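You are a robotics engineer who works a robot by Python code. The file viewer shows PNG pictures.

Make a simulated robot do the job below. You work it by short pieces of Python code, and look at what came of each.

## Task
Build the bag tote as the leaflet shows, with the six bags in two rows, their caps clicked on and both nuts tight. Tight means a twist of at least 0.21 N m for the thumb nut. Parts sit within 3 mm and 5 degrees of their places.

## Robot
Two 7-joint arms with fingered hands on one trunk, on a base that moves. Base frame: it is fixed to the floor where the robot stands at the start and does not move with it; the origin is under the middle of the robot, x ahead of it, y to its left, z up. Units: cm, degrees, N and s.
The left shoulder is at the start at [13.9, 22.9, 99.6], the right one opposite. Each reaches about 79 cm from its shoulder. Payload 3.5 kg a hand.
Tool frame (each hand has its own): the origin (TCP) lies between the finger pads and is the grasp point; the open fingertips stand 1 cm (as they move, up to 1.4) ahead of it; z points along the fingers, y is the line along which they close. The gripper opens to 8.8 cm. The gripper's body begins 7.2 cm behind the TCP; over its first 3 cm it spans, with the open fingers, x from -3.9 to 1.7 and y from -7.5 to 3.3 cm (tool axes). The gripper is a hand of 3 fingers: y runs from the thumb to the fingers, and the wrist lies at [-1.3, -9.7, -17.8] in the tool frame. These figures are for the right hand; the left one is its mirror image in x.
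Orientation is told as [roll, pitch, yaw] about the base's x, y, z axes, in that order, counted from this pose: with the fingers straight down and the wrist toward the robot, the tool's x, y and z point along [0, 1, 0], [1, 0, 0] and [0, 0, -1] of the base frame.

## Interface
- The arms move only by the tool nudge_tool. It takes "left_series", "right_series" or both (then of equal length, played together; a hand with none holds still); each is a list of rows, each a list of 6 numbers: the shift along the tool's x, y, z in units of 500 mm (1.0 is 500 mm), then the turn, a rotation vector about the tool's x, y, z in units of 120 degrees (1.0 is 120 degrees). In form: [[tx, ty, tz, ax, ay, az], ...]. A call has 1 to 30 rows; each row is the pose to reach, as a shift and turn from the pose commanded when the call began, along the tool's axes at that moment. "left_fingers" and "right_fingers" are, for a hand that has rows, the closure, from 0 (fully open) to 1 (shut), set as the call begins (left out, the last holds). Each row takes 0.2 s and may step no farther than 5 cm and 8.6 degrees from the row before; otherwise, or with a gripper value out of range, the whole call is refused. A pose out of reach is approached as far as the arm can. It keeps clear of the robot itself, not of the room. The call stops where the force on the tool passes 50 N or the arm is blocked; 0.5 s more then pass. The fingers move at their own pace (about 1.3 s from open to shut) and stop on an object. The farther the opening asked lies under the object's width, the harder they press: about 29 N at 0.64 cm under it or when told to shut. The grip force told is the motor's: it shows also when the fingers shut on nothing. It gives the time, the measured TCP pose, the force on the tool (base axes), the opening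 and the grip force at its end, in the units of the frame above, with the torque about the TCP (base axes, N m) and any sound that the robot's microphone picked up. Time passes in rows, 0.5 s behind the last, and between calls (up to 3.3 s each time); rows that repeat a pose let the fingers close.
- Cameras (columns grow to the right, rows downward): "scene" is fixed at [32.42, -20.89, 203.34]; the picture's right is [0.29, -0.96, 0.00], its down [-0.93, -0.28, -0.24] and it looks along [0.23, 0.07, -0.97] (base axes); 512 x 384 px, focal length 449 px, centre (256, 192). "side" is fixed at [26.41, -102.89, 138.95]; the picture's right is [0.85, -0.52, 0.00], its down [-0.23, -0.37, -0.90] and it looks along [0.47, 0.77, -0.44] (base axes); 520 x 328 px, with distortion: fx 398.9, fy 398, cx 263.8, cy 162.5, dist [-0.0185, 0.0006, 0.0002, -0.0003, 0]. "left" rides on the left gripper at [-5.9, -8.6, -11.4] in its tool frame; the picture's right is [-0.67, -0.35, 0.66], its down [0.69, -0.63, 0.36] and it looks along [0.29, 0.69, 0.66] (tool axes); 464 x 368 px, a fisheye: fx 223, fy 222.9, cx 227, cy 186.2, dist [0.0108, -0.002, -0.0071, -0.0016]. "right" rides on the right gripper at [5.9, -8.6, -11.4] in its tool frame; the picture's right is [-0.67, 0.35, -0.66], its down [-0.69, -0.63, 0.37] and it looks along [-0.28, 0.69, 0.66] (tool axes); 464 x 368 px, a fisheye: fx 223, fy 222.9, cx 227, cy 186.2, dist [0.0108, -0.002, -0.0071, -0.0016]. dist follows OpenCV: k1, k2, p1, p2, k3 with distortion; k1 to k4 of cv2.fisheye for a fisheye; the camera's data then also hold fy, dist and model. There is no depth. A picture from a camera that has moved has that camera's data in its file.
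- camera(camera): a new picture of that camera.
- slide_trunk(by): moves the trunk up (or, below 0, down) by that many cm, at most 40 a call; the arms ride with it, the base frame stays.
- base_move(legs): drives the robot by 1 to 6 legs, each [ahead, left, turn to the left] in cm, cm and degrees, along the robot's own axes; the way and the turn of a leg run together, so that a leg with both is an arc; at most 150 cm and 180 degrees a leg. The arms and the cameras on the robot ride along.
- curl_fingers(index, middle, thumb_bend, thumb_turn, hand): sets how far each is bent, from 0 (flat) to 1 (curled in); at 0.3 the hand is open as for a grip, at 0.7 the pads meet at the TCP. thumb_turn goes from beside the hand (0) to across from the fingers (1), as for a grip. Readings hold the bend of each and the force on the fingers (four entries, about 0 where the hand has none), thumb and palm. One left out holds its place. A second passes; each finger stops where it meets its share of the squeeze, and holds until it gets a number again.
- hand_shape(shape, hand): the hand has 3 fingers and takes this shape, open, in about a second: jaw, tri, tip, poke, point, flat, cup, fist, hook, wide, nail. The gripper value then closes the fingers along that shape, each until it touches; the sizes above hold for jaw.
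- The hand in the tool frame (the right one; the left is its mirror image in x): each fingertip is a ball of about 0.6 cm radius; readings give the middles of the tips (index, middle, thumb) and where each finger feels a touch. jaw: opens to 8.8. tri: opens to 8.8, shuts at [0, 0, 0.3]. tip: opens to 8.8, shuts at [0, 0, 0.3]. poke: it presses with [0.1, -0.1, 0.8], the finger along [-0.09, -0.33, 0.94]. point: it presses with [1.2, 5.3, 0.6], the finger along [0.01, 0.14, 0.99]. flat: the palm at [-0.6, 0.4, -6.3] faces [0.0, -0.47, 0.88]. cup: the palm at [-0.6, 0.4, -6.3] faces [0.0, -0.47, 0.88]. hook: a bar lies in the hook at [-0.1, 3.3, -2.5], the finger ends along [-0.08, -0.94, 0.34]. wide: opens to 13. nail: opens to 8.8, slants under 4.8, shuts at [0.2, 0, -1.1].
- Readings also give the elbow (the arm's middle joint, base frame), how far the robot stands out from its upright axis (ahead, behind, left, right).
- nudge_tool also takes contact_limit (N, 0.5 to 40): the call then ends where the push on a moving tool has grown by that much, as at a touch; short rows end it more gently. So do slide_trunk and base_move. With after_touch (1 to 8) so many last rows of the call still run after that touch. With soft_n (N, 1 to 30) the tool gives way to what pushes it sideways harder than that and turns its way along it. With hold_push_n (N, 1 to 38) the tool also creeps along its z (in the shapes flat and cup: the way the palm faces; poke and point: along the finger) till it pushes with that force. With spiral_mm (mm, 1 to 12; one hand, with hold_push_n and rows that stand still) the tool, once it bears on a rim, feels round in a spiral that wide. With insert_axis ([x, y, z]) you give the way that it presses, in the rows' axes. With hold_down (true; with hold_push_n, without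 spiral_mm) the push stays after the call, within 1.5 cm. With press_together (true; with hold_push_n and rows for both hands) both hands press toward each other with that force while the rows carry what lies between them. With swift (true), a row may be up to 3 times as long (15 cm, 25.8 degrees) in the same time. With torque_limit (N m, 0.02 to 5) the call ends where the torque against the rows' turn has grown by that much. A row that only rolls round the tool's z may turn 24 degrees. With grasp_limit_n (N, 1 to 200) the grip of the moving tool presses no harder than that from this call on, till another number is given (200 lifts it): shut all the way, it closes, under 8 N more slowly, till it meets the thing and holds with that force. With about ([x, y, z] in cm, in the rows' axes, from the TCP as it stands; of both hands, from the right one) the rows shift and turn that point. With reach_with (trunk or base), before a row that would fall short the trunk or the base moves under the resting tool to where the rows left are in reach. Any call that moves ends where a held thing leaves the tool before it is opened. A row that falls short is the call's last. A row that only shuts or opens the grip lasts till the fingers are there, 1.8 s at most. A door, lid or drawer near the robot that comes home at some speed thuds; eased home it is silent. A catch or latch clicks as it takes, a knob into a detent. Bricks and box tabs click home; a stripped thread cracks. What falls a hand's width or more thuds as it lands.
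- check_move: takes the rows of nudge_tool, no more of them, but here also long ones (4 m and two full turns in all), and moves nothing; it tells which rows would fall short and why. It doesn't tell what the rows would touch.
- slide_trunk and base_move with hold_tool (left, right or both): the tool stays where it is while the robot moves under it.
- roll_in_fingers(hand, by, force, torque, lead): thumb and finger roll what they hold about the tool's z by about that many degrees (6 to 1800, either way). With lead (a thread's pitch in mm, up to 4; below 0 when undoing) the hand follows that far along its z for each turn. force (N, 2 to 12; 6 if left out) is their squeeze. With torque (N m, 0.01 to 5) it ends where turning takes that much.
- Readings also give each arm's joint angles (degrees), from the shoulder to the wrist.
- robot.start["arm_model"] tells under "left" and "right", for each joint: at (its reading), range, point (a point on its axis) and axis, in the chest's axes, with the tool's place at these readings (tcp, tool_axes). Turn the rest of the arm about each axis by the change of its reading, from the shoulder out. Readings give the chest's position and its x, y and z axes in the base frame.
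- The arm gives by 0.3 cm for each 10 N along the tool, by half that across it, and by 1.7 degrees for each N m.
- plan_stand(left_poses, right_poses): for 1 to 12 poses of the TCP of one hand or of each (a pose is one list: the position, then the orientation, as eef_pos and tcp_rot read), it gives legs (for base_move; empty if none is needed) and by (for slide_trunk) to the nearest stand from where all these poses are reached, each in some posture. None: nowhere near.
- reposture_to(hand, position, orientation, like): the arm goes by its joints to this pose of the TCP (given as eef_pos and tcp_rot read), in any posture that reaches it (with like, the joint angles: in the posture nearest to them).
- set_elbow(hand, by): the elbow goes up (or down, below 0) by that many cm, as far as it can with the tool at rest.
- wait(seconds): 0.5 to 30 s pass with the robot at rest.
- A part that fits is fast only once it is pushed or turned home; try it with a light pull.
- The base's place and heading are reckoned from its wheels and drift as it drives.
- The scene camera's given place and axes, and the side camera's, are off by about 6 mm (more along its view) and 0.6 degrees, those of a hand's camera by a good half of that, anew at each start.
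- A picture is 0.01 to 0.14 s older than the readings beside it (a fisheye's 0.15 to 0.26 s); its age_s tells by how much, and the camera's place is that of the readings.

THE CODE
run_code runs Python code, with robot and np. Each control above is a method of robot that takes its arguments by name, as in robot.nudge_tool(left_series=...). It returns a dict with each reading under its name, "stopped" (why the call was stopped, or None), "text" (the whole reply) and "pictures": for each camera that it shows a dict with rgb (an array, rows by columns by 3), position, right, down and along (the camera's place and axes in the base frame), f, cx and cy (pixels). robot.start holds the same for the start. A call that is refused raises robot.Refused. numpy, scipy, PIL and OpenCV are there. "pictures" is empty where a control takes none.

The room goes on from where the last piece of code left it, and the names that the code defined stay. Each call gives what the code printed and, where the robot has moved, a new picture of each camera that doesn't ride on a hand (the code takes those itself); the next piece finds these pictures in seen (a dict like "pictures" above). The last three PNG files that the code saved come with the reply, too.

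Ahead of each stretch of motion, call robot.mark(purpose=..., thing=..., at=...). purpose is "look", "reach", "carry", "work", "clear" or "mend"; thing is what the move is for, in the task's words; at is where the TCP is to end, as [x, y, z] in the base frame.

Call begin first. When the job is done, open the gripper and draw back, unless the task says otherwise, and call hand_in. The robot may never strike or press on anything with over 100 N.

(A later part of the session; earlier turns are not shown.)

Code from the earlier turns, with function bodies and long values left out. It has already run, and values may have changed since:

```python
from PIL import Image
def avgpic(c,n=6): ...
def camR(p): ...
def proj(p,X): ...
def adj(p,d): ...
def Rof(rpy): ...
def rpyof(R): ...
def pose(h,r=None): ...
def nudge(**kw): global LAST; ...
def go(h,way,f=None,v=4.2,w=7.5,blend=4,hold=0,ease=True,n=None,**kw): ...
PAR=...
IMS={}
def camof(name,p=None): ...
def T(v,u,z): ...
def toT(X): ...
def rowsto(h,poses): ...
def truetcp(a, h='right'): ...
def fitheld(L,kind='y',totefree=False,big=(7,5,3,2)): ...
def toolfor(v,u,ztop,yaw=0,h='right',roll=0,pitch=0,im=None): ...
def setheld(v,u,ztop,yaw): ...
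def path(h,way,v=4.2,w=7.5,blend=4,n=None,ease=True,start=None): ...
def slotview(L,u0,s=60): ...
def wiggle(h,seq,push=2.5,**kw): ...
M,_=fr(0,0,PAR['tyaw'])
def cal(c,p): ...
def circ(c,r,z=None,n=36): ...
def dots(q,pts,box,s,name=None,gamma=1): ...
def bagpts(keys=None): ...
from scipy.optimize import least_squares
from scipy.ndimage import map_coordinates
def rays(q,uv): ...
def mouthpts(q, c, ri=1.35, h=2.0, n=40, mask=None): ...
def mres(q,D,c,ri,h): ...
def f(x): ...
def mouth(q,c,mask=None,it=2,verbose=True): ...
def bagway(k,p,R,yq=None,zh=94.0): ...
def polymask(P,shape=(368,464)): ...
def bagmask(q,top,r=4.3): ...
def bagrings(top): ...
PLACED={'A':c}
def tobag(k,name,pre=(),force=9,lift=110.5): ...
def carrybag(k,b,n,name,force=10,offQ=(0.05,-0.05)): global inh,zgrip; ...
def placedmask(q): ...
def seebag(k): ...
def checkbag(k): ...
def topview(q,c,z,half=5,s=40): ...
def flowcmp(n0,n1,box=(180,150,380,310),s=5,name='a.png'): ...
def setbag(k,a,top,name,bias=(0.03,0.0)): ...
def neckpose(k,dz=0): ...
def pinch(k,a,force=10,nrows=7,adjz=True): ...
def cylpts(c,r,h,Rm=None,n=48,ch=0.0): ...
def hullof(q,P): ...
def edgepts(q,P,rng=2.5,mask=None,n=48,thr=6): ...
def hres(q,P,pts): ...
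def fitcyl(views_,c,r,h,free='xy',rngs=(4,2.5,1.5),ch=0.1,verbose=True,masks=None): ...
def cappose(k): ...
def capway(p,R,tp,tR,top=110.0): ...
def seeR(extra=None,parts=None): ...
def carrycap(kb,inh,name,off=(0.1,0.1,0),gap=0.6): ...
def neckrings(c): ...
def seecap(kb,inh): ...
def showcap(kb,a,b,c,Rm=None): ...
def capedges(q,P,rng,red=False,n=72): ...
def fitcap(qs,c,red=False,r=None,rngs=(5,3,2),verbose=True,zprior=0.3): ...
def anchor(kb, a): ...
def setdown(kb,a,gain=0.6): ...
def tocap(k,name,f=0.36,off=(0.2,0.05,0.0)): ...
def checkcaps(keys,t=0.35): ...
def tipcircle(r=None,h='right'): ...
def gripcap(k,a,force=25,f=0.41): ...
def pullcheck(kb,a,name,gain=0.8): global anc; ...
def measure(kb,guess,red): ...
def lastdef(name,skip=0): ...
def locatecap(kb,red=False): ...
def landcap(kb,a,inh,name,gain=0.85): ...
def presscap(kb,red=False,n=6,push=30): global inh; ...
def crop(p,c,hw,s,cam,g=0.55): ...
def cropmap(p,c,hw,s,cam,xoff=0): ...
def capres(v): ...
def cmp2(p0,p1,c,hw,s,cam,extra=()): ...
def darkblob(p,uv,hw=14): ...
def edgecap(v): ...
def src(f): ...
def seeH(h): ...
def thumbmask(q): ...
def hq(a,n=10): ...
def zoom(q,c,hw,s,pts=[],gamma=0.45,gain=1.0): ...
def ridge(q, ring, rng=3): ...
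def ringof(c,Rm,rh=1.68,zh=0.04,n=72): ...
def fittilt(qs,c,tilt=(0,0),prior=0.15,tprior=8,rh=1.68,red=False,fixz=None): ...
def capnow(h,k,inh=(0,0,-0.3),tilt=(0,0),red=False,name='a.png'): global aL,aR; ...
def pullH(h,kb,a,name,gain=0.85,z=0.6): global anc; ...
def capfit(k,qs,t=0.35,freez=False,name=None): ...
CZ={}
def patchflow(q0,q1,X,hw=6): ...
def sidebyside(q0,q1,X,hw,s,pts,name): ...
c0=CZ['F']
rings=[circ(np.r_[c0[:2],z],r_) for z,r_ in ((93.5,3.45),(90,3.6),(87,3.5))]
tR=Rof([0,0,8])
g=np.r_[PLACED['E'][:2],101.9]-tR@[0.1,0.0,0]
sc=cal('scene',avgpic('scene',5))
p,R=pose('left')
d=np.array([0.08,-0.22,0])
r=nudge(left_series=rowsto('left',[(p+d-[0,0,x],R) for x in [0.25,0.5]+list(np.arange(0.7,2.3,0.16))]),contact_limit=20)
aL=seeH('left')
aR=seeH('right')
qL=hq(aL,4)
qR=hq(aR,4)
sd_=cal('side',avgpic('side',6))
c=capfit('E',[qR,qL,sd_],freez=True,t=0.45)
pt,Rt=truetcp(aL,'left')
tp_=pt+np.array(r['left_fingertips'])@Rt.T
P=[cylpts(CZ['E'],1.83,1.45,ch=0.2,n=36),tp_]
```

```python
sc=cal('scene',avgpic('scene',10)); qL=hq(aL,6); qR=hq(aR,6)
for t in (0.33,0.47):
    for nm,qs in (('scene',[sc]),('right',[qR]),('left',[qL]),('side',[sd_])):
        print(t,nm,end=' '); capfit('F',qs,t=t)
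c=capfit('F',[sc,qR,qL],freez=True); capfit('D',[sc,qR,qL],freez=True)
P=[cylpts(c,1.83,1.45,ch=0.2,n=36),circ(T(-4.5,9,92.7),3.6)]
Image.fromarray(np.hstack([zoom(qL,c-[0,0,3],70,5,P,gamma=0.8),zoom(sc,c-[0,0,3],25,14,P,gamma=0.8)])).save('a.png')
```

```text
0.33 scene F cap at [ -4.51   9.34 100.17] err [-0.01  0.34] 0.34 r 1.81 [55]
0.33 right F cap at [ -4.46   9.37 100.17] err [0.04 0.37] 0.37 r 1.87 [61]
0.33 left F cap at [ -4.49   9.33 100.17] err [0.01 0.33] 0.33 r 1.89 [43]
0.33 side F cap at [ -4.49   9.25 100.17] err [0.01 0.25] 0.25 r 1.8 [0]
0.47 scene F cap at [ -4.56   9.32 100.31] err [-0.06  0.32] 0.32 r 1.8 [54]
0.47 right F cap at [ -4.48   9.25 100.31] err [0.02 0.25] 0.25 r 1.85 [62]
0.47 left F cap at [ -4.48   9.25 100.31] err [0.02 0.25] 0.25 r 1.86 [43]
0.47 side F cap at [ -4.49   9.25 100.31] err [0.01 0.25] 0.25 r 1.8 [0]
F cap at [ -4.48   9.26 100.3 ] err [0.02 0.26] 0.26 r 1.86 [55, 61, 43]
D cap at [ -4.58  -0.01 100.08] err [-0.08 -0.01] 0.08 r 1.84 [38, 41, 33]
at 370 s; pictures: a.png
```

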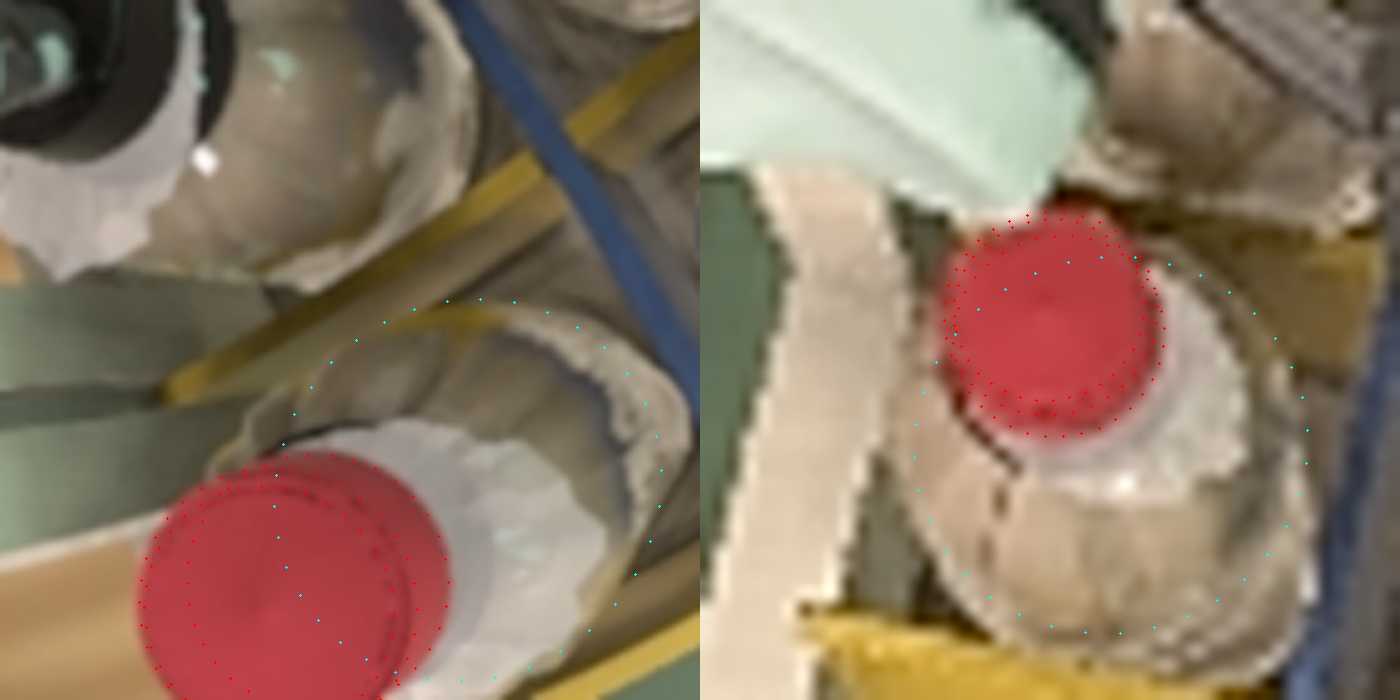

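```python
CZ['F']=T(-4.5,9.3,100.25); PLACED['F']=np.r_[CZ['F'][:2],99.84]
p,R=pose('left'); tR=Rof([0,0,5]); g=np.r_[PLACED['F'][:2],100.0]+[0.05,0.0,0]
way=[(p+[-0.5,0,1.8],R),(np.r_[g[:2],103.0],tR),(g,tR)]
robot.mark(purpose='reach',thing='front left bag, to centre it',at=list(g))
rows=path('left',way[:1],v=2.0,ease=False)
r=go('left',[(p+[0,0,1.0],R)],v=1.0,ease=False) if False else None
r=go('left',way,f=0.38,v=1.8,blend=1.5,hold=1)
aL=seeH('left'); pt,Rt=truetcp(aL,'left'); print('before closing',Rt.T@(CZ['F']-pt)); q0L=hq(aL,4); q0R=hq(seeH('right'),4); sc0=cal('scene',avgpic('scene',5))
capfit('E',[sc0,q0R],t=0.45)
Image.fromarray(np.hstack([q0L['rgb'],q0R['rgb']])).resize((1856,736),Image.BICUBIC).save('b.png')
```

```text
t=372.2 stopped=None
 left: pos [61.87, 0.79, 99.9] rot [-0.5, 0.1, 5.4] F [0.4, 0.0, -1.0] T [0.03, -0.02, -0.01] w 5.34 grip 0.0 ff [0.1, 0.0, 0.0, 0.1, 0.0, 0.0] q [116.9, 68.7, -86.1, 131.9, 101.3, -96.9, 127.1]
  >> left joints allow a turn about the tool's z of: [130.0, -80.0]
{'l362': (185, 0.27)}
l362 [ 0.04  0.08 -0.15 -0.04 -0.06  0.05]
before closing [-0.12  0.26 -0.29]
{'r363': (360, 0.15)}
r363 [-0.07 -0.03 -0.02  0.1   0.02  0.04]
E cap at [  4.35   9.04 100.29] err [-0.15  0.04] 0.15 r 1.85 [36, 66]
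at 372 s; pictures: scene, side, b.png
```

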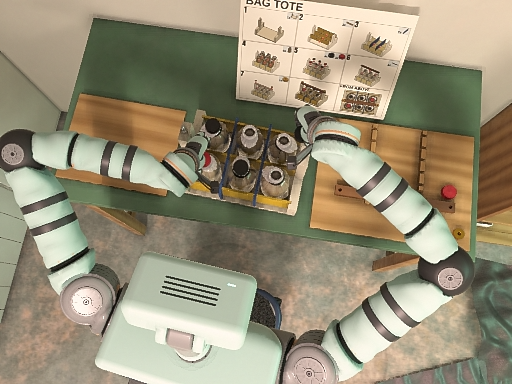

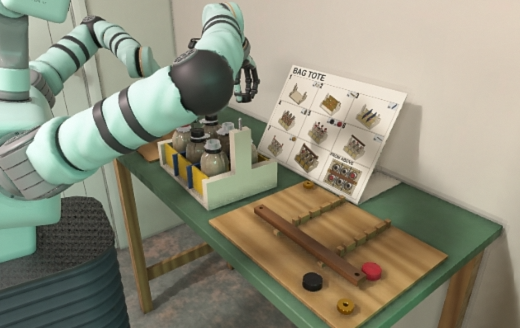

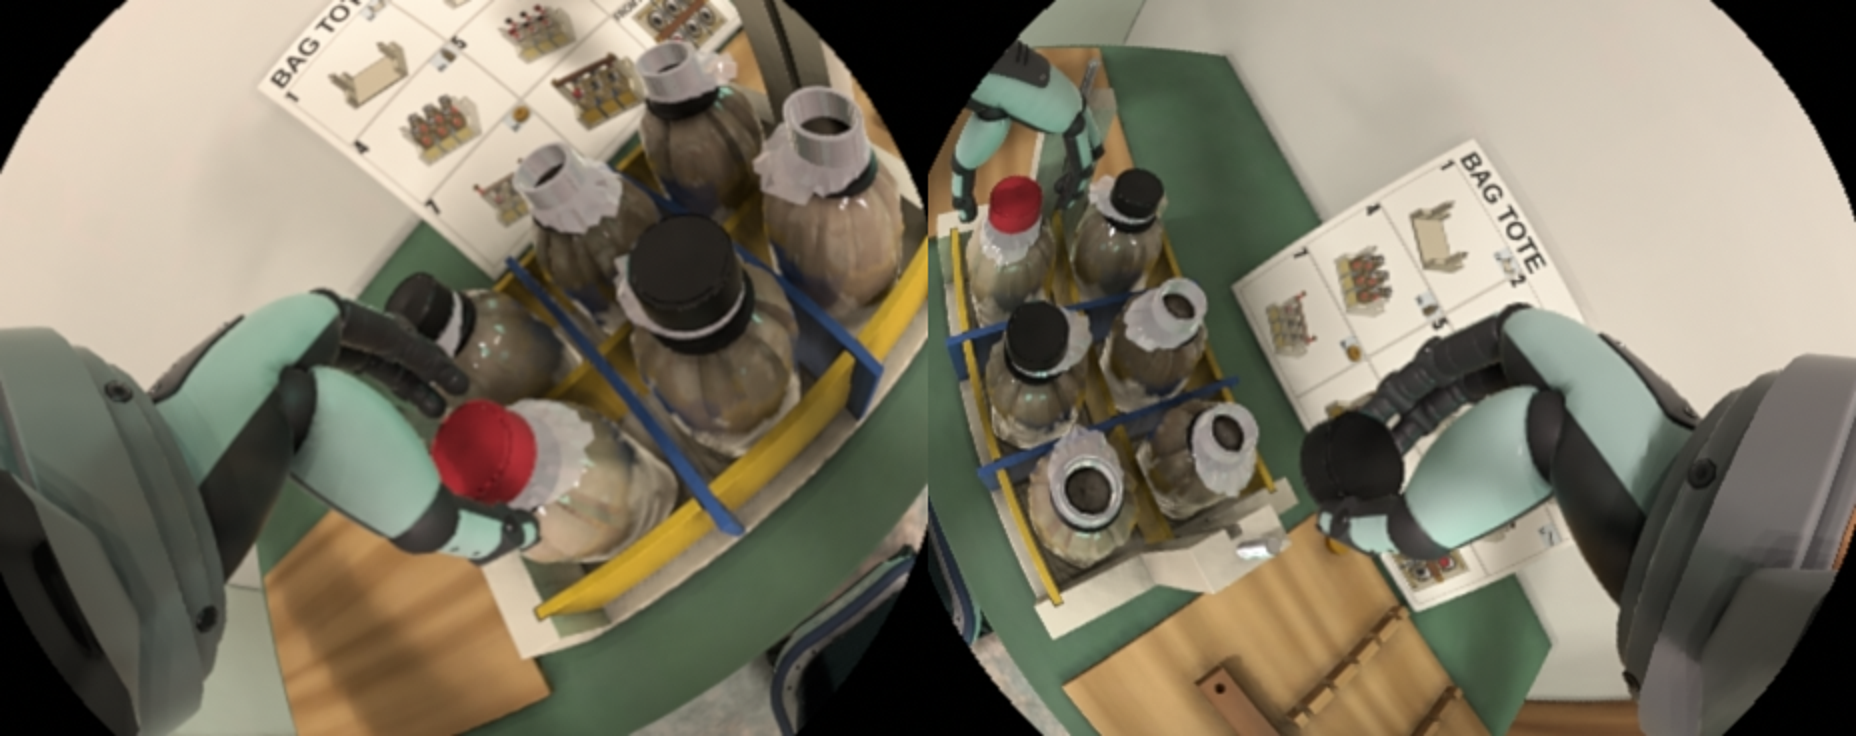

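```python
p,R=pose('left'); p1=p+M@np.array([0.22,-0.06,0])
robot.mark(purpose='carry',thing='front left bag',at=list(p1+M@np.array([0,-0.25,0])))
d=M@np.array([0,-0.2,0]); z=0.45
r=nudge(left_series=rowsto('left',[(p1,R)]*8+[(p1+[0,0,z*0.5],R),(p1+[0,0,z],R),(p1+[0,0,z]+d*0.5,R),(p1+[0,0,z]+d,R),(p1+[0,0,z]+d,R)]),left_fingers=1.0,grasp_limit_n=12)
print(r['left_fingertips'],r.get('left_touch'),tipcircle(h='left'),tipcircle())
aL=seeH('left'); aR=seeH('right'); qL=hq(aL,4); qR=hq(aR,4); sc=cal('scene',avgpic('scene',5))
c=capfit('F',[sc,qR,qL],t=0.65,freez=True); pt,Rt=truetcp(aL,'left'); print('tcp',toT(pt),rpyof(Rt))
c0=CZ['F']; rings=[circ(np.r_[c0[:2],z],r_) for z,r_ in ((93.5,3.45),(90,3.6),(87,3.5))]
sidebyside(q0L,qL,np.r_[c0[:2],91],60,7,rings,'b.png'); sidebyside(sc0,sc,np.r_[c0[:2],91],22,20,rings,'a.png')
```

```text
t=374.9 stopped=None
 left: pos [62.18, 0.51, 100.28] rot [-0.5, 0.1, 5.4] F [-0.5, 0.5, -2.6] T [0.02, 0.02, 0.01] w 2.69 grip 12.0 ff [7.1, 3.8, 0.0, 0.0, 10.3, 0.0] q [117.4, 68.3, -86.0, 131.1, 101.9, -97.1, 126.7]
  >> left joints allow a turn about the tool's z of: [130.0, -80.0]
[[-0.56, 1.72, 0.47], [0.92, 1.64, 0.29], [-0.02, -2.77, 0.31]] [[-0.35, 1.33, 0.44], [0.82, 1.17, 0.33], [0.09, -2.33, 0.29]] [ 0.06 -0.48  2.29] [ 0.19 -0.08  2.22]
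{'l364': (205, 0.25)}
l364 [ 0.06  0.03 -0.18  0.08 -0.05 -0.  ]
{'r365': (354, 0.15)}
r365 [-0.07 -0.04 -0.    0.09  0.03  0.04]
F cap at [ -4.54   9.28 100.49] err [-0.04  0.28] 0.28 r 1.87 [30, 45, 25]
tcp [ -4.44   9.03 100.36] [-0.5   0.01  5.37]
at 375 s; pictures: scene, side, b.png, a.png
```

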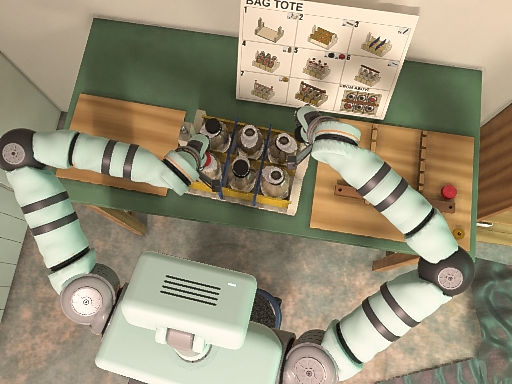

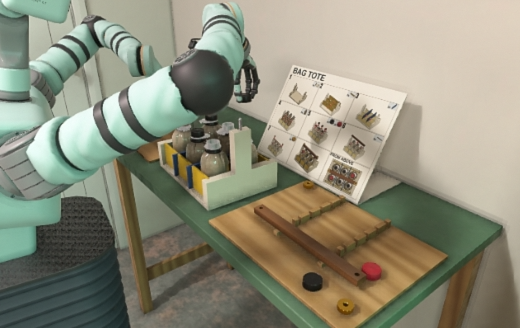

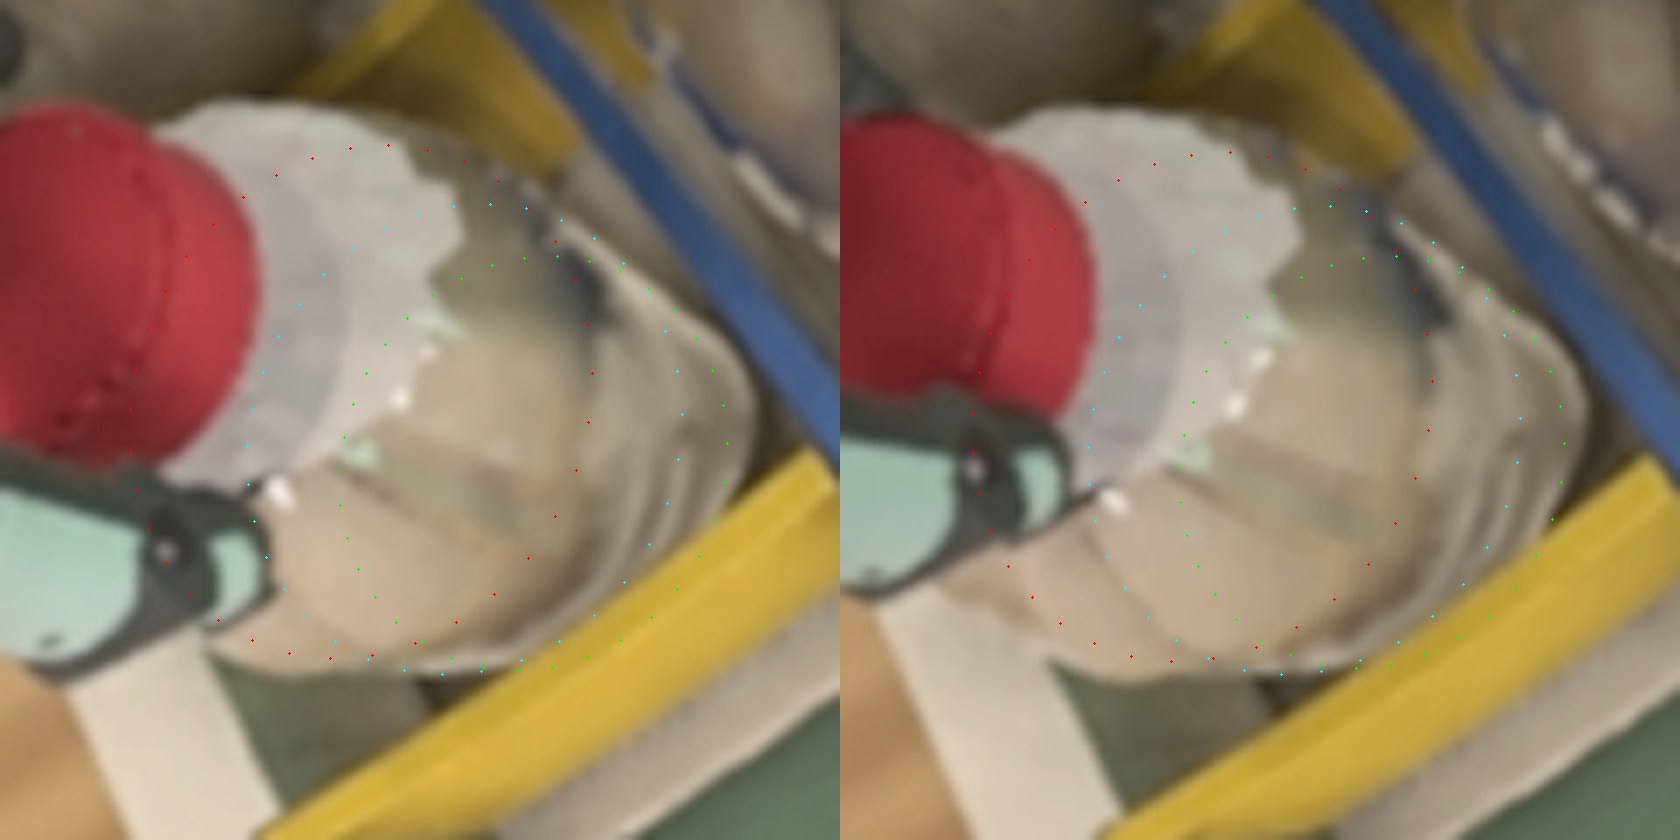

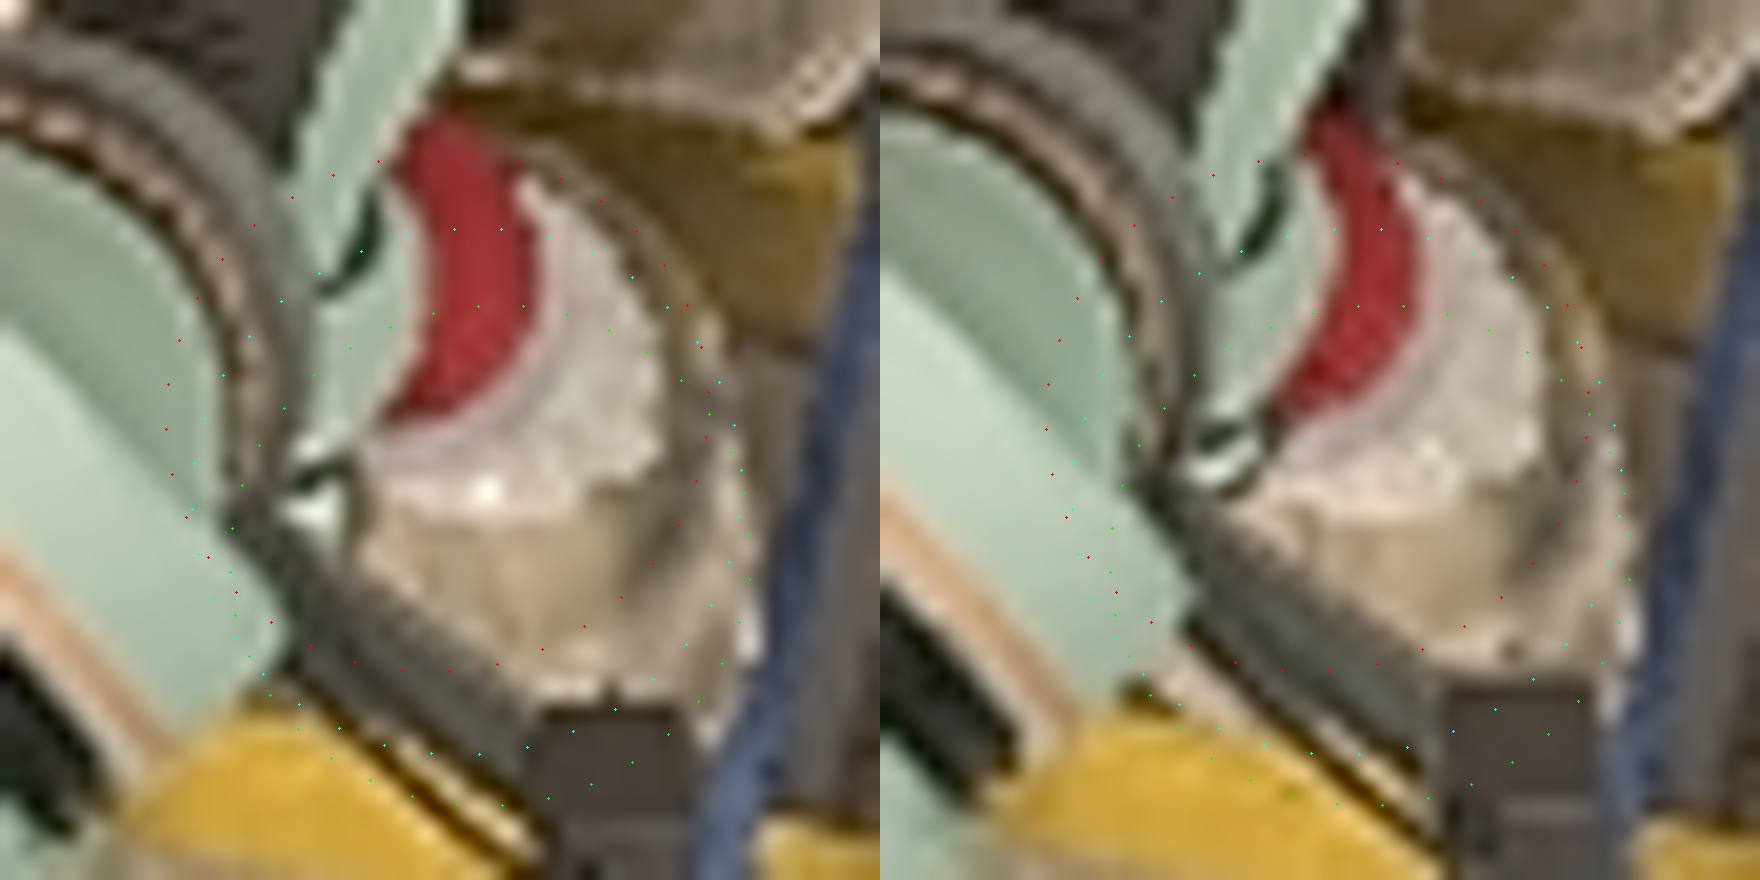

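```python
p,R=pose('left'); d=M@np.array([0.04,-0.27,0])
r=nudge(left_series=rowsto('left',[(p+d*0.5,R),(p+d,R),(p+d,R)]))
print(r['left_fingertips'],r.get('left_touch'),tipcircle(h='left'),tipcircle())
aL=seeH('left'); aR=seeH('right'); qL=hq(aL,4); qR=hq(aR,4); sc=cal('scene',avgpic('scene',5))
PLACED['F']=T(-4.5,9.05,99.84); c=capfit('F',[sc,qR,qL],t=0.65,freez=True); pt,Rt=truetcp(aL,'left'); print('tcp',toT(pt),rpyof(Rt))
sidebyside(q0L,qL,np.r_[c0[:2],91],60,7,rings,'b.png'); sidebyside(sc0,sc,np.r_[c0[:2],91],22,20,rings,'a.png')
```

```text
t=376.0 stopped=None
 left: pos [62.26, 0.15, 100.3] rot [-0.5, 0.1, 5.4] F [-0.7, 0.3, -2.7] T [-0.01, -0.02, -0.02] w 2.69 grip 11.5 ff [7.1, 3.7, 0.0, 0.1, 10.3, 0.1] q [117.7, 67.7, -86.0, 130.7, 102.2, -97.2, 127.0]
  >> left joints allow a turn about the tool's z of: [130.0, -80.0]
[[-0.56, 1.72, 0.47], [0.92, 1.64, 0.29], [-0.02, -2.77, 0.31]] [[-0.28, 1.37, 0.45], [0.84, 1.22, 0.29], [0.17, -2.35, 0.26]] [ 0.06 -0.48  2.29] [ 0.19 -0.08  2.22]
{'l366': (193, 0.22)}
l366 [ 0.07  0.15 -0.07  0.   -0.05  0.01]
{'r367': (351, 0.16)}
r367 [-0.08 -0.05 -0.02  0.09  0.02  0.04]
F cap at [ -4.57   9.03 100.61] err [-0.07  0.03] 0.08 r 1.87 [28, 47, 25]
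tcp [ -4.4    8.78 100.25] [-0.46  0.07  5.41]
at 376 s; pictures: scene, side, b.png, a.png
```

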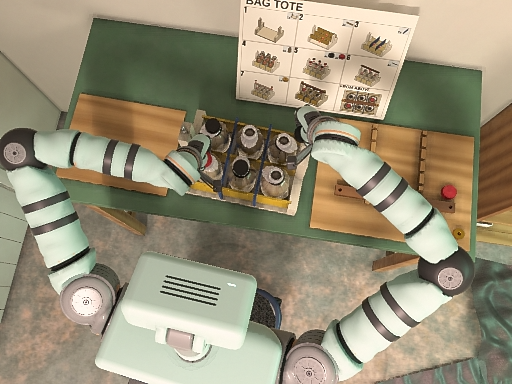

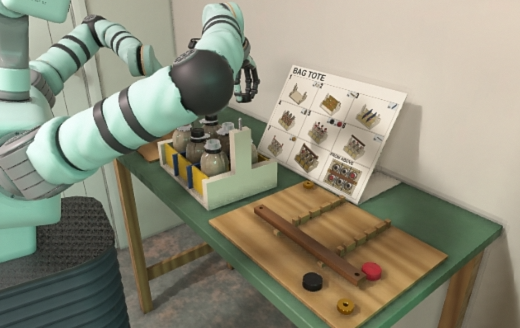

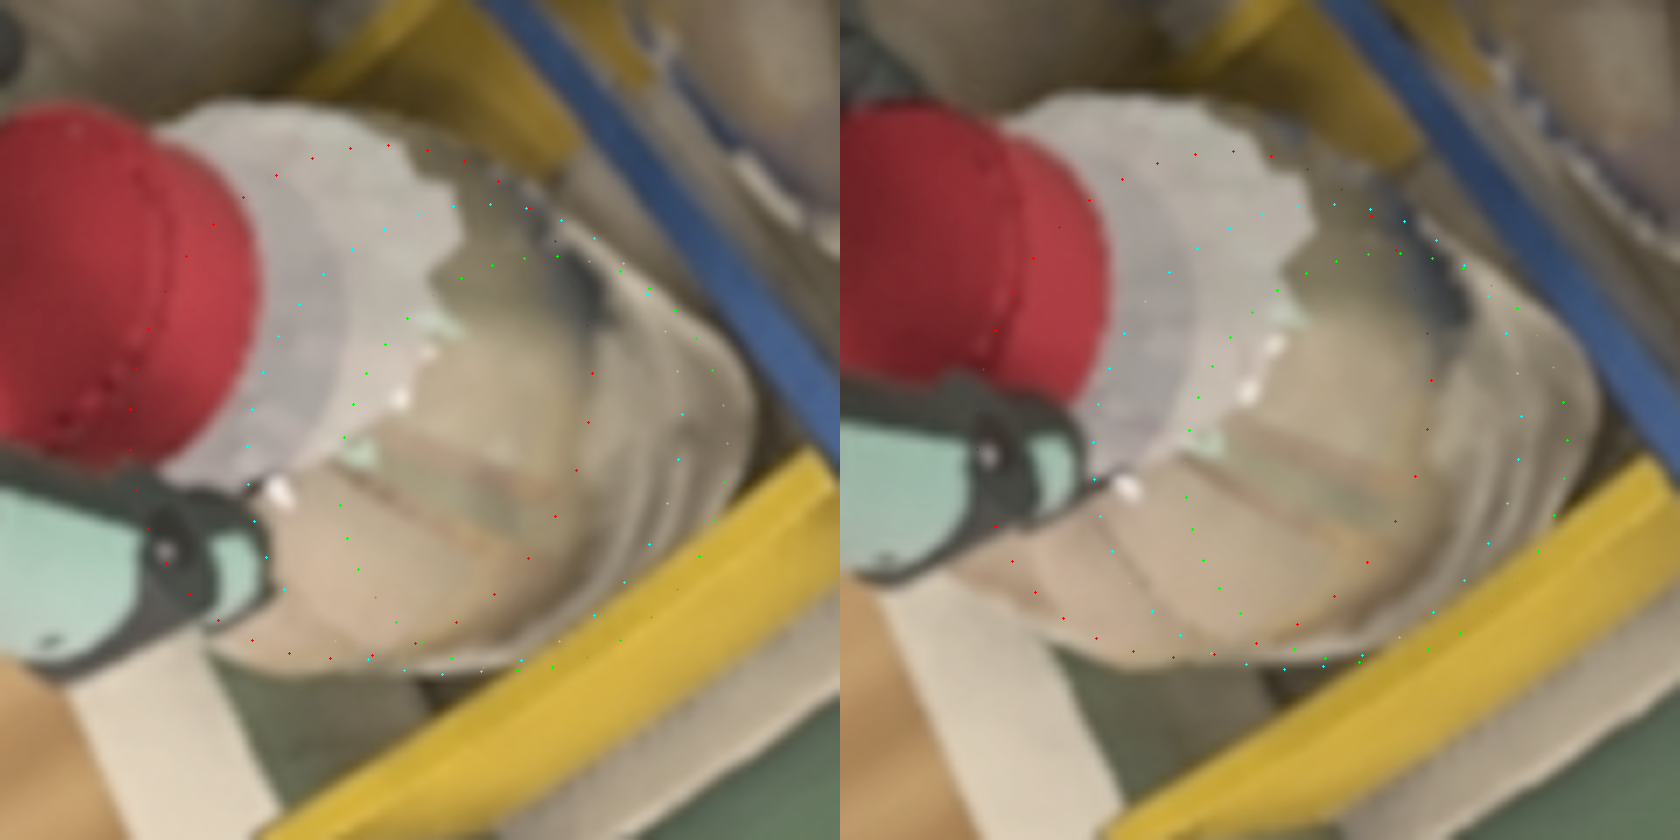

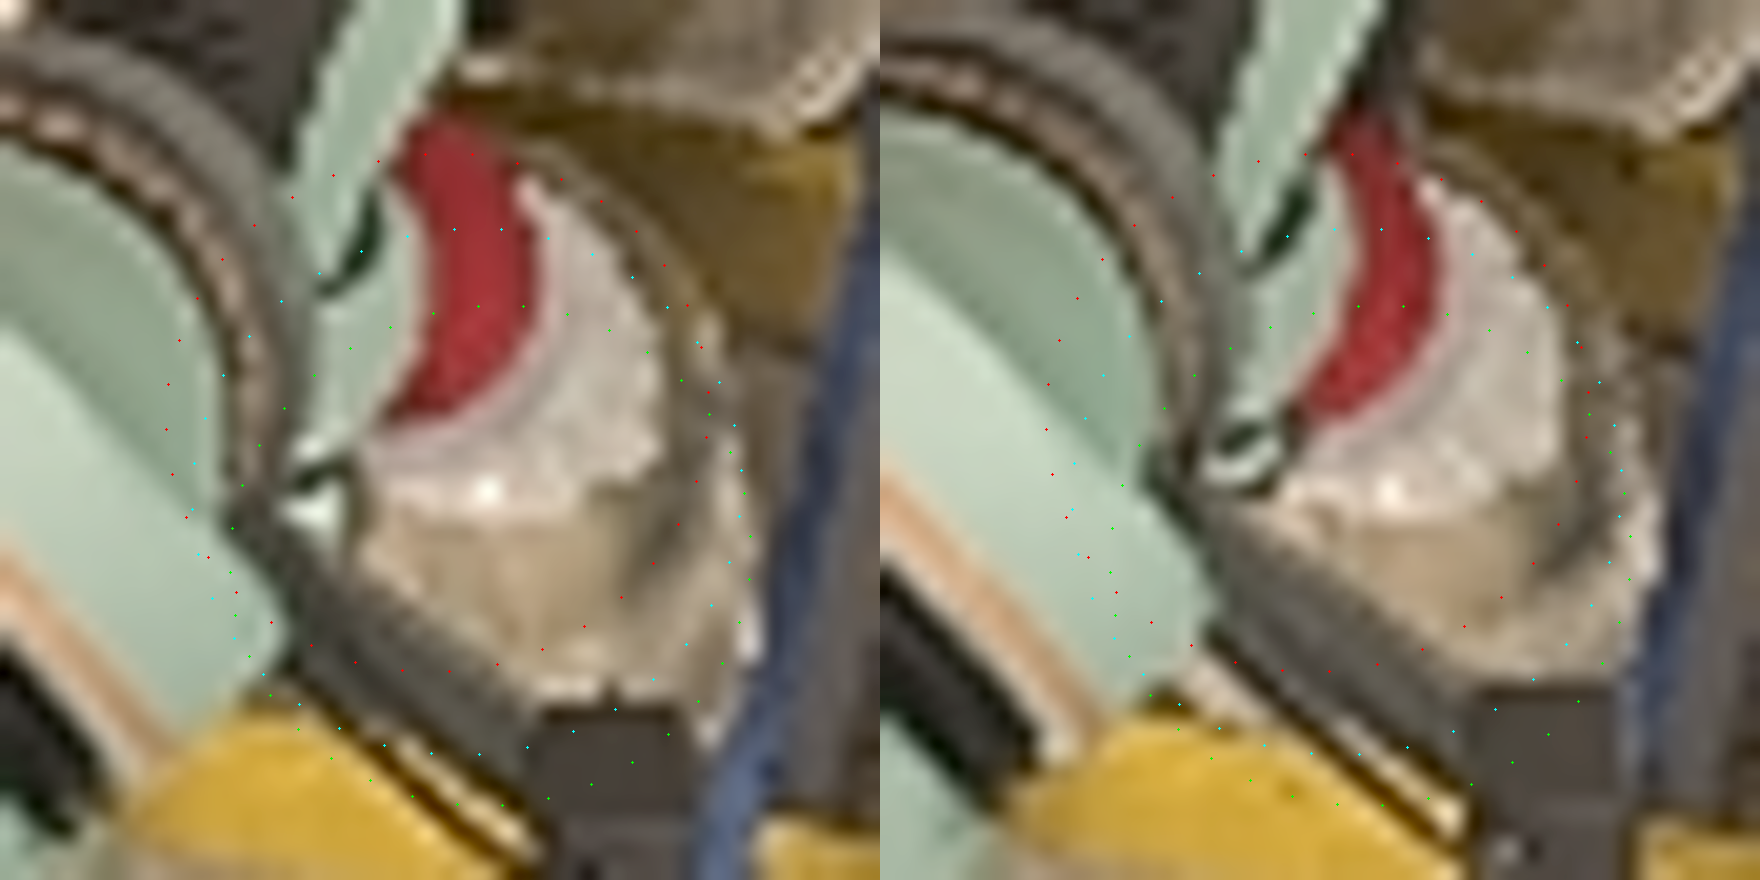

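```python
p,R=pose('left'); d=np.array([0.08,-0.04,0])
r=nudge(left_series=rowsto('left',[(p+d-[0,0,x],R) for x in np.arange(0.12,1.0,0.12)]),contact_limit=5)
aL=seeH('left'); aR=seeH('right'); qL=hq(aL,4); qR=hq(aR,4); sc=cal('scene',avgpic('scene',5))
c=capfit('F',[sc,qR,qL],t=0.42,freez=True); c=capfit('F',[sc],t=0.42)
sidebyside(q0L,qL,np.r_[c0[:2],91],60,7,rings,'b.png'); sidebyside(sc0,sc,np.r_[c0[:2],91],22,20,rings,'a.png')
```

```text
t=378.1 stopped=stopped in row 7 (left hand): the force on the tool changed by as much as was asked; the commanded pose now lies on the row's line, as far along as the tool got
 left: pos [62.44, 0.26, 99.94] rot [-0.5, 0.1, 5.4] F [-0.3, -0.1, 0.1] T [-0.02, 0.01, -0.01] w 2.7 grip 11.8 ff [7.1, 3.8, 0.0, 0.1, 10.7, 0.1] q [117.0, 67.3, -86.2, 130.6, 101.3, -97.0, 127.3]
  >> left joints allow a turn about the tool's z of: [130.0, -80.0] | stopped in row 7 (left hand): the force on the tool changed by as much as was asked; the commanded pose now lies on the row's line, as far along as the tool got
{'l368': (199, 0.22)}
l368 [ 0.04  0.14 -0.05 -0.05 -0.01  0.03]
{'r369': (355, 0.15)}
r369 [-0.07 -0.05  0.02  0.09  0.02  0.04]
F cap at [ -4.47   8.87 100.21] err [ 0.03 -0.13] 0.13 r 1.85 [26, 44, 24]
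F cap at [ -4.53   8.82 100.26] err [-0.03 -0.18] 0.18 r 1.79 [27]
at 378 s; pictures: scene, side, b.png, a.png
```

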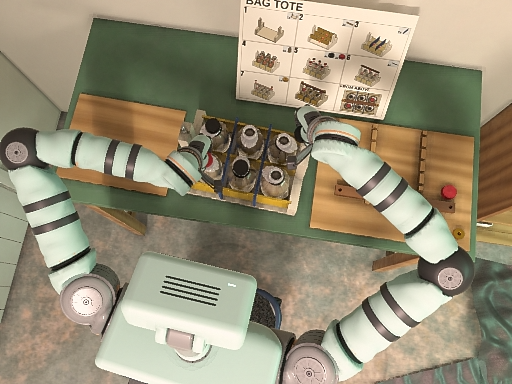

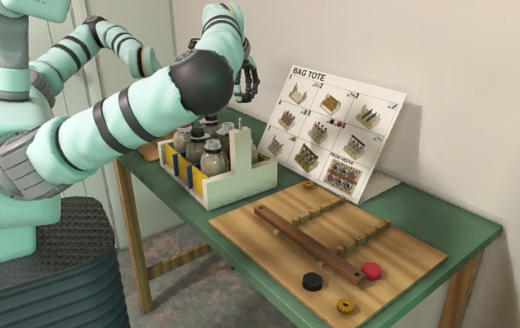

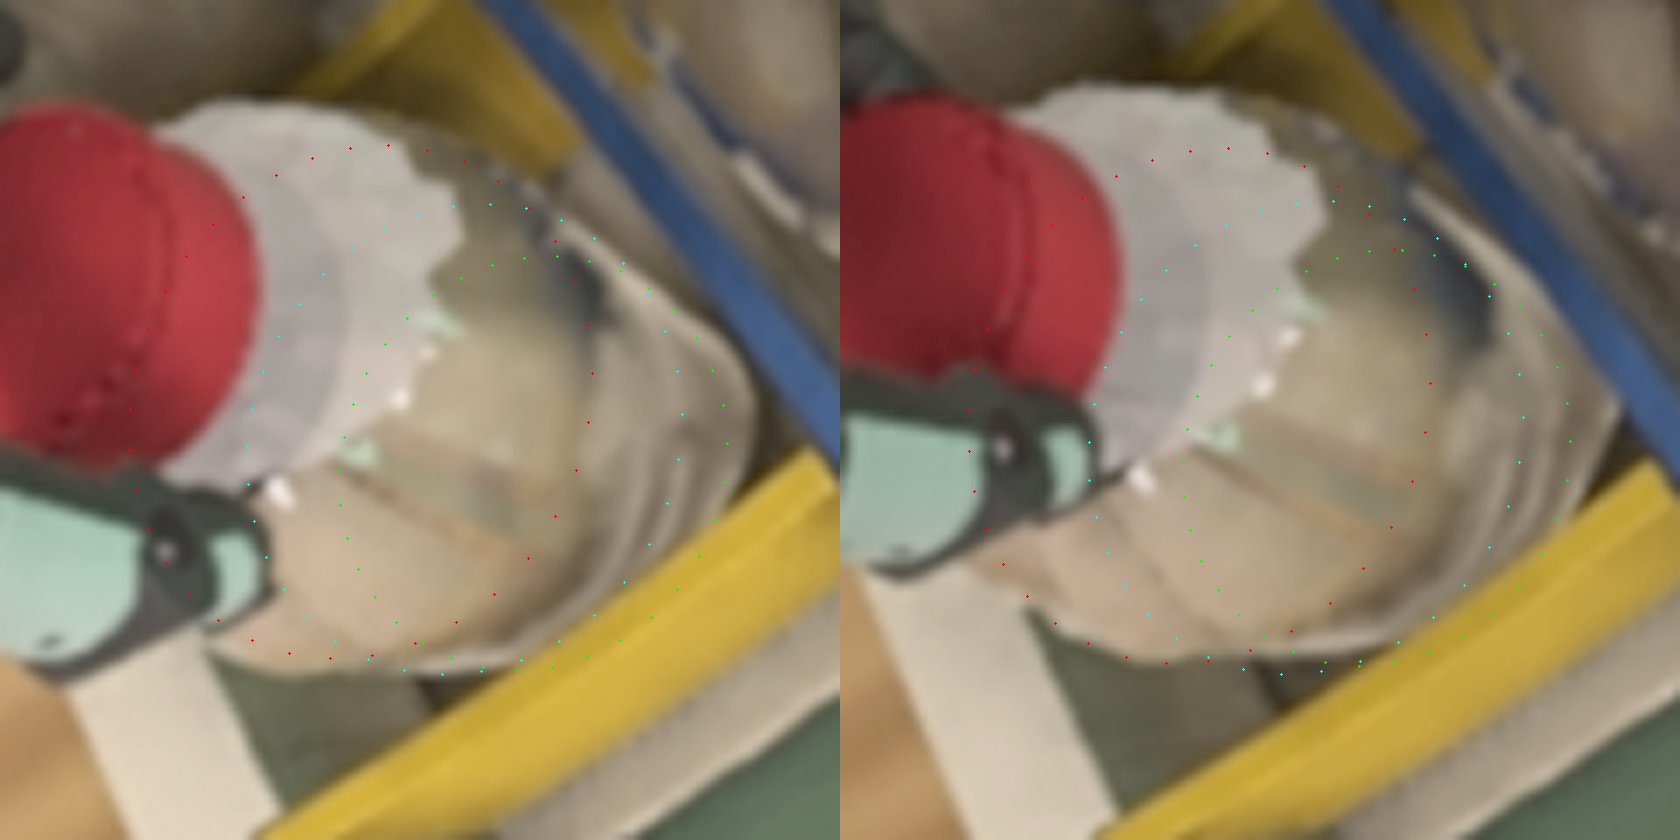

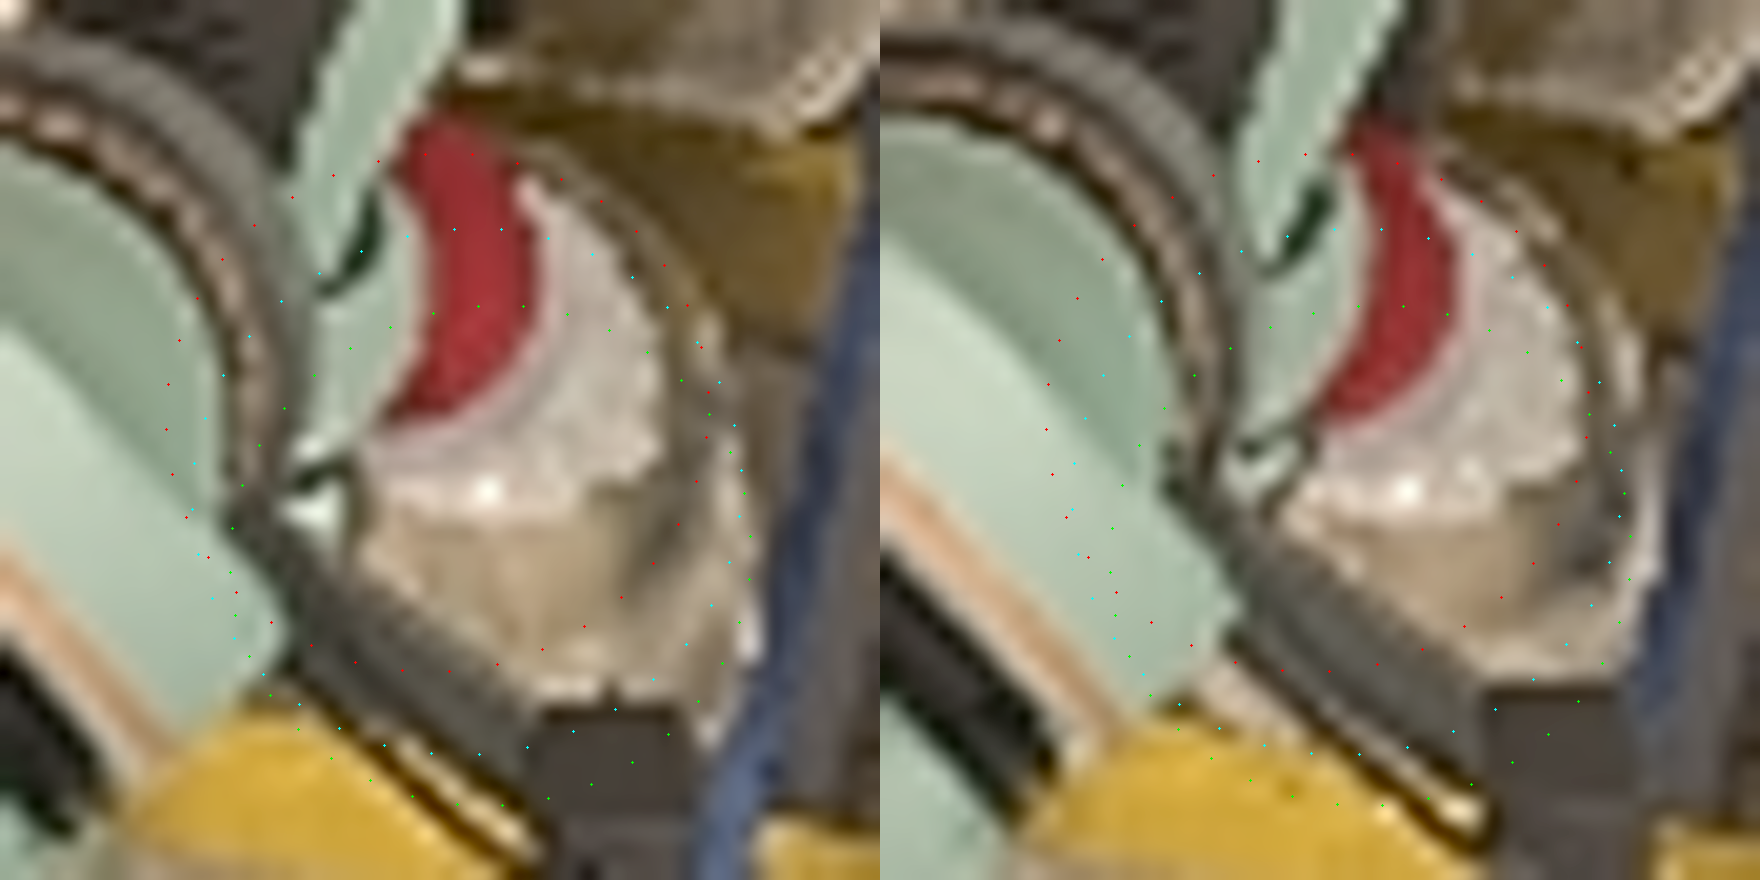

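```python
rc=robot.camera(camera='left'); print(rc['text'][:900]); print(rc['pictures']['left']['position'])
p,R=pose('left'); print(p+R@np.array([-5.9,-8.6,-11.4]))
for n_ in ('l362','l364','l366','l368'): print(n_,IMS[n_]['p']['position'],camof(n_)['position'])
```

```text
taken
[ 54.41  -6.5  111.46]
[ 54.44  -6.32 111.41]
l362 [ 54.01  -5.86 111.45] [ 53.83  -5.8  111.58]
l364 [ 54.27  -6.   111.7 ] [ 54.1   -6.   111.86]
l366 [ 54.28  -6.36 111.92] [ 54.1   -6.25 111.95]
l368 [ 54.41  -6.5  111.46] [ 54.25  -6.37 111.5 ]
at 378 s; pictures: none, as the robot has not moved
```

```python
print(robot.start['pictures'].keys())
MOUNT={}
for h in ('left','right'):
    if h in robot.start['pictures']:
        q=robot.start['pictures'][h]; p,R=pose(h,robot.start)
        MOUNT[h]=(R.T@(np.array(q['position'])-p), R.T@camR({k:np.array(q[k]) for k in('right','down','along')})); print(h,MOUNT[h])
    q=robot.camera(camera=h)['pictures'][h]; p,R=pose(h); print(h,'now',R.T@(np.array(q['position'])-p), (R.T@camR({k:np.array(q[k]) for k in('right','down','along')})).round(4).tolist())
```

```text
dict_keys(['scene', 'right', 'left', 'side'])
left (array([ -5.76,  -8.59, -11.57]), array([[-0.67,  0.69,  0.29],
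       [-0.35, -0.63,  0.7 ],
       [ 0.66,  0.37,  0.66]]))
left now [ -6.07  -8.65 -11.45] [[-0.6701, 0.6855, 0.285], [-0.3486, -0.6295, 0.6944], [0.6553, 0.3659, 0.6608]]
right (array([  5.83,  -8.63, -11.31]), array([[-0.67, -0.69, -0.29],
       [ 0.35, -0.63,  0.69],
       [-0.66,  0.36,  0.66]]))
right now [  5.91  -8.64 -11.42] [[-0.669, -0.6861, -0.2858], [0.349, -0.6296, 0.6941], [-0.6562, 0.3646, 0.6606]]
at 378 s; pictures: none, as the robot has not moved
```

```python
RM=np.array([[-0.670,0.6857,0.2853],[-0.3488,-0.6295,0.6943],[0.6557,0.3652,0.6607]]); U_,_,V_=np.linalg.svd(RM); RM=U_@V_
MOUNT={'left':(np.array([-5.9,-8.6,-11.4]),RM),'right':(np.array([5.9,-8.6,-11.4]),np.diag([-1,1,1.])@RM@np.diag([-1,1,1.]))}
print(MOUNT['right'][1].round(4))
def truetcp(a,h='right'):
    I=IMS[a]; h=I['c']; R=camR(I['p'])@MOUNT[h][1].T; p=np.array(I['p']['position'])-R@MOUNT[h][0]
    q0=adj(I['p'],np.array([PAR[f'{h}{i}'] for i in range(6)])); q=camof(a)
    D=camR(q)@camR(q0).T; return q['position']+D@(p-q0['position']),D@R
for n_ in ('l362','l364','l366','l368','r365','r367','r369'): pt,Rt=truetcp(n_); print(n_,toT(pt),rpyof(Rt))
p,R=pose('left'); d=M@np.array([0.0,0.18,0])
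r=nudge(left_series=rowsto('left',[(p+[0,0,0.3],R),(p+[0,0,0.3]+d,R),(p+[0,0,0.3]+d,R)]+[(p+d-[0,0,x],R) for x in np.arange(-0.18,0.7,0.12)]),contact_limit=4)
aL=seeH('left'); aR=seeH('right'); qL=hq(aL,4); qR=hq(aR,4); sc=cal('scene',avgpic('scene',5))
c=capfit('F',[sc,qR,qL],t=0.42,freez=True); c=capfit('F',[sc],t=0.42); print(toT(truetcp(aL)[0]))
sidebyside(q0L,qL,np.r_[c0[:2],91],60,7,rings,'b.png'); sidebyside(sc0,sc,np.r_[c0[:2],91],22,20,rings,'a.png')
```

```text
[[-0.67 -0.69 -0.29]
 [ 0.35 -0.63  0.69]
 [-0.66  0.37  0.66]]
l362 [ -4.63   9.31 100.03] [-0.55  0.08  5.4 ]
l364 [ -4.37   9.12 100.32] [-0.43  0.08  5.42]
l366 [ -4.38   8.86 100.41] [-0.45  0.05  5.45]
l368 [-4.25  8.73 99.95] [-0.49  0.12  5.42]
r365 [  2.34 -12.82 111.53] [-0.11 -0.28 30.13]
r367 [  2.33 -12.8  111.54] [-0.11 -0.27 30.13]
r369 [  2.33 -12.81 111.51] [-0.11 -0.27 30.13]
t=380.2 stopped=stopped in row 8 (left hand): the force on the tool changed by as much as was asked; the commanded pose now lies on the row's line, as far along as the tool got
 left: pos [62.29, 0.37, 99.96] rot [-0.5, 0.1, 5.4] F [-0.4, 0.0, -0.6] T [0.0, 0.03, -0.01] w 2.7 grip 11.6 ff [6.9, 4.0, 0.0, 0.0, 10.4, 0.0] q [116.9, 67.8, -86.2, 130.8, 101.2, -96.9, 126.9]
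  >> left joints allow a turn about the tool's z of: [130.0, -80.0] | stopped in row 8 (left hand): the force on the tool changed by as much as was asked; the commanded pose now lies on the row's line, as far along as the tool got
{'l370': (195, 0.23)}
l370 [ 0.    0.   -0.08 -0.03 -0.09 -0.07]
{'r371': (356, 0.15)}
r371 [-0.07 -0.03  0.02  0.09  0.02  0.05]
F cap at [ -4.44   9.15 100.21] err [0.06 0.15] 0.16 r 1.85 [31, 45, 24]
F cap at [ -4.47   9.12 100.26] err [0.03 0.12] 0.12 r 1.82 [32]
[-4.22  8.99 99.95]
at 380 s; pictures: scene, side, b.png, a.png
```

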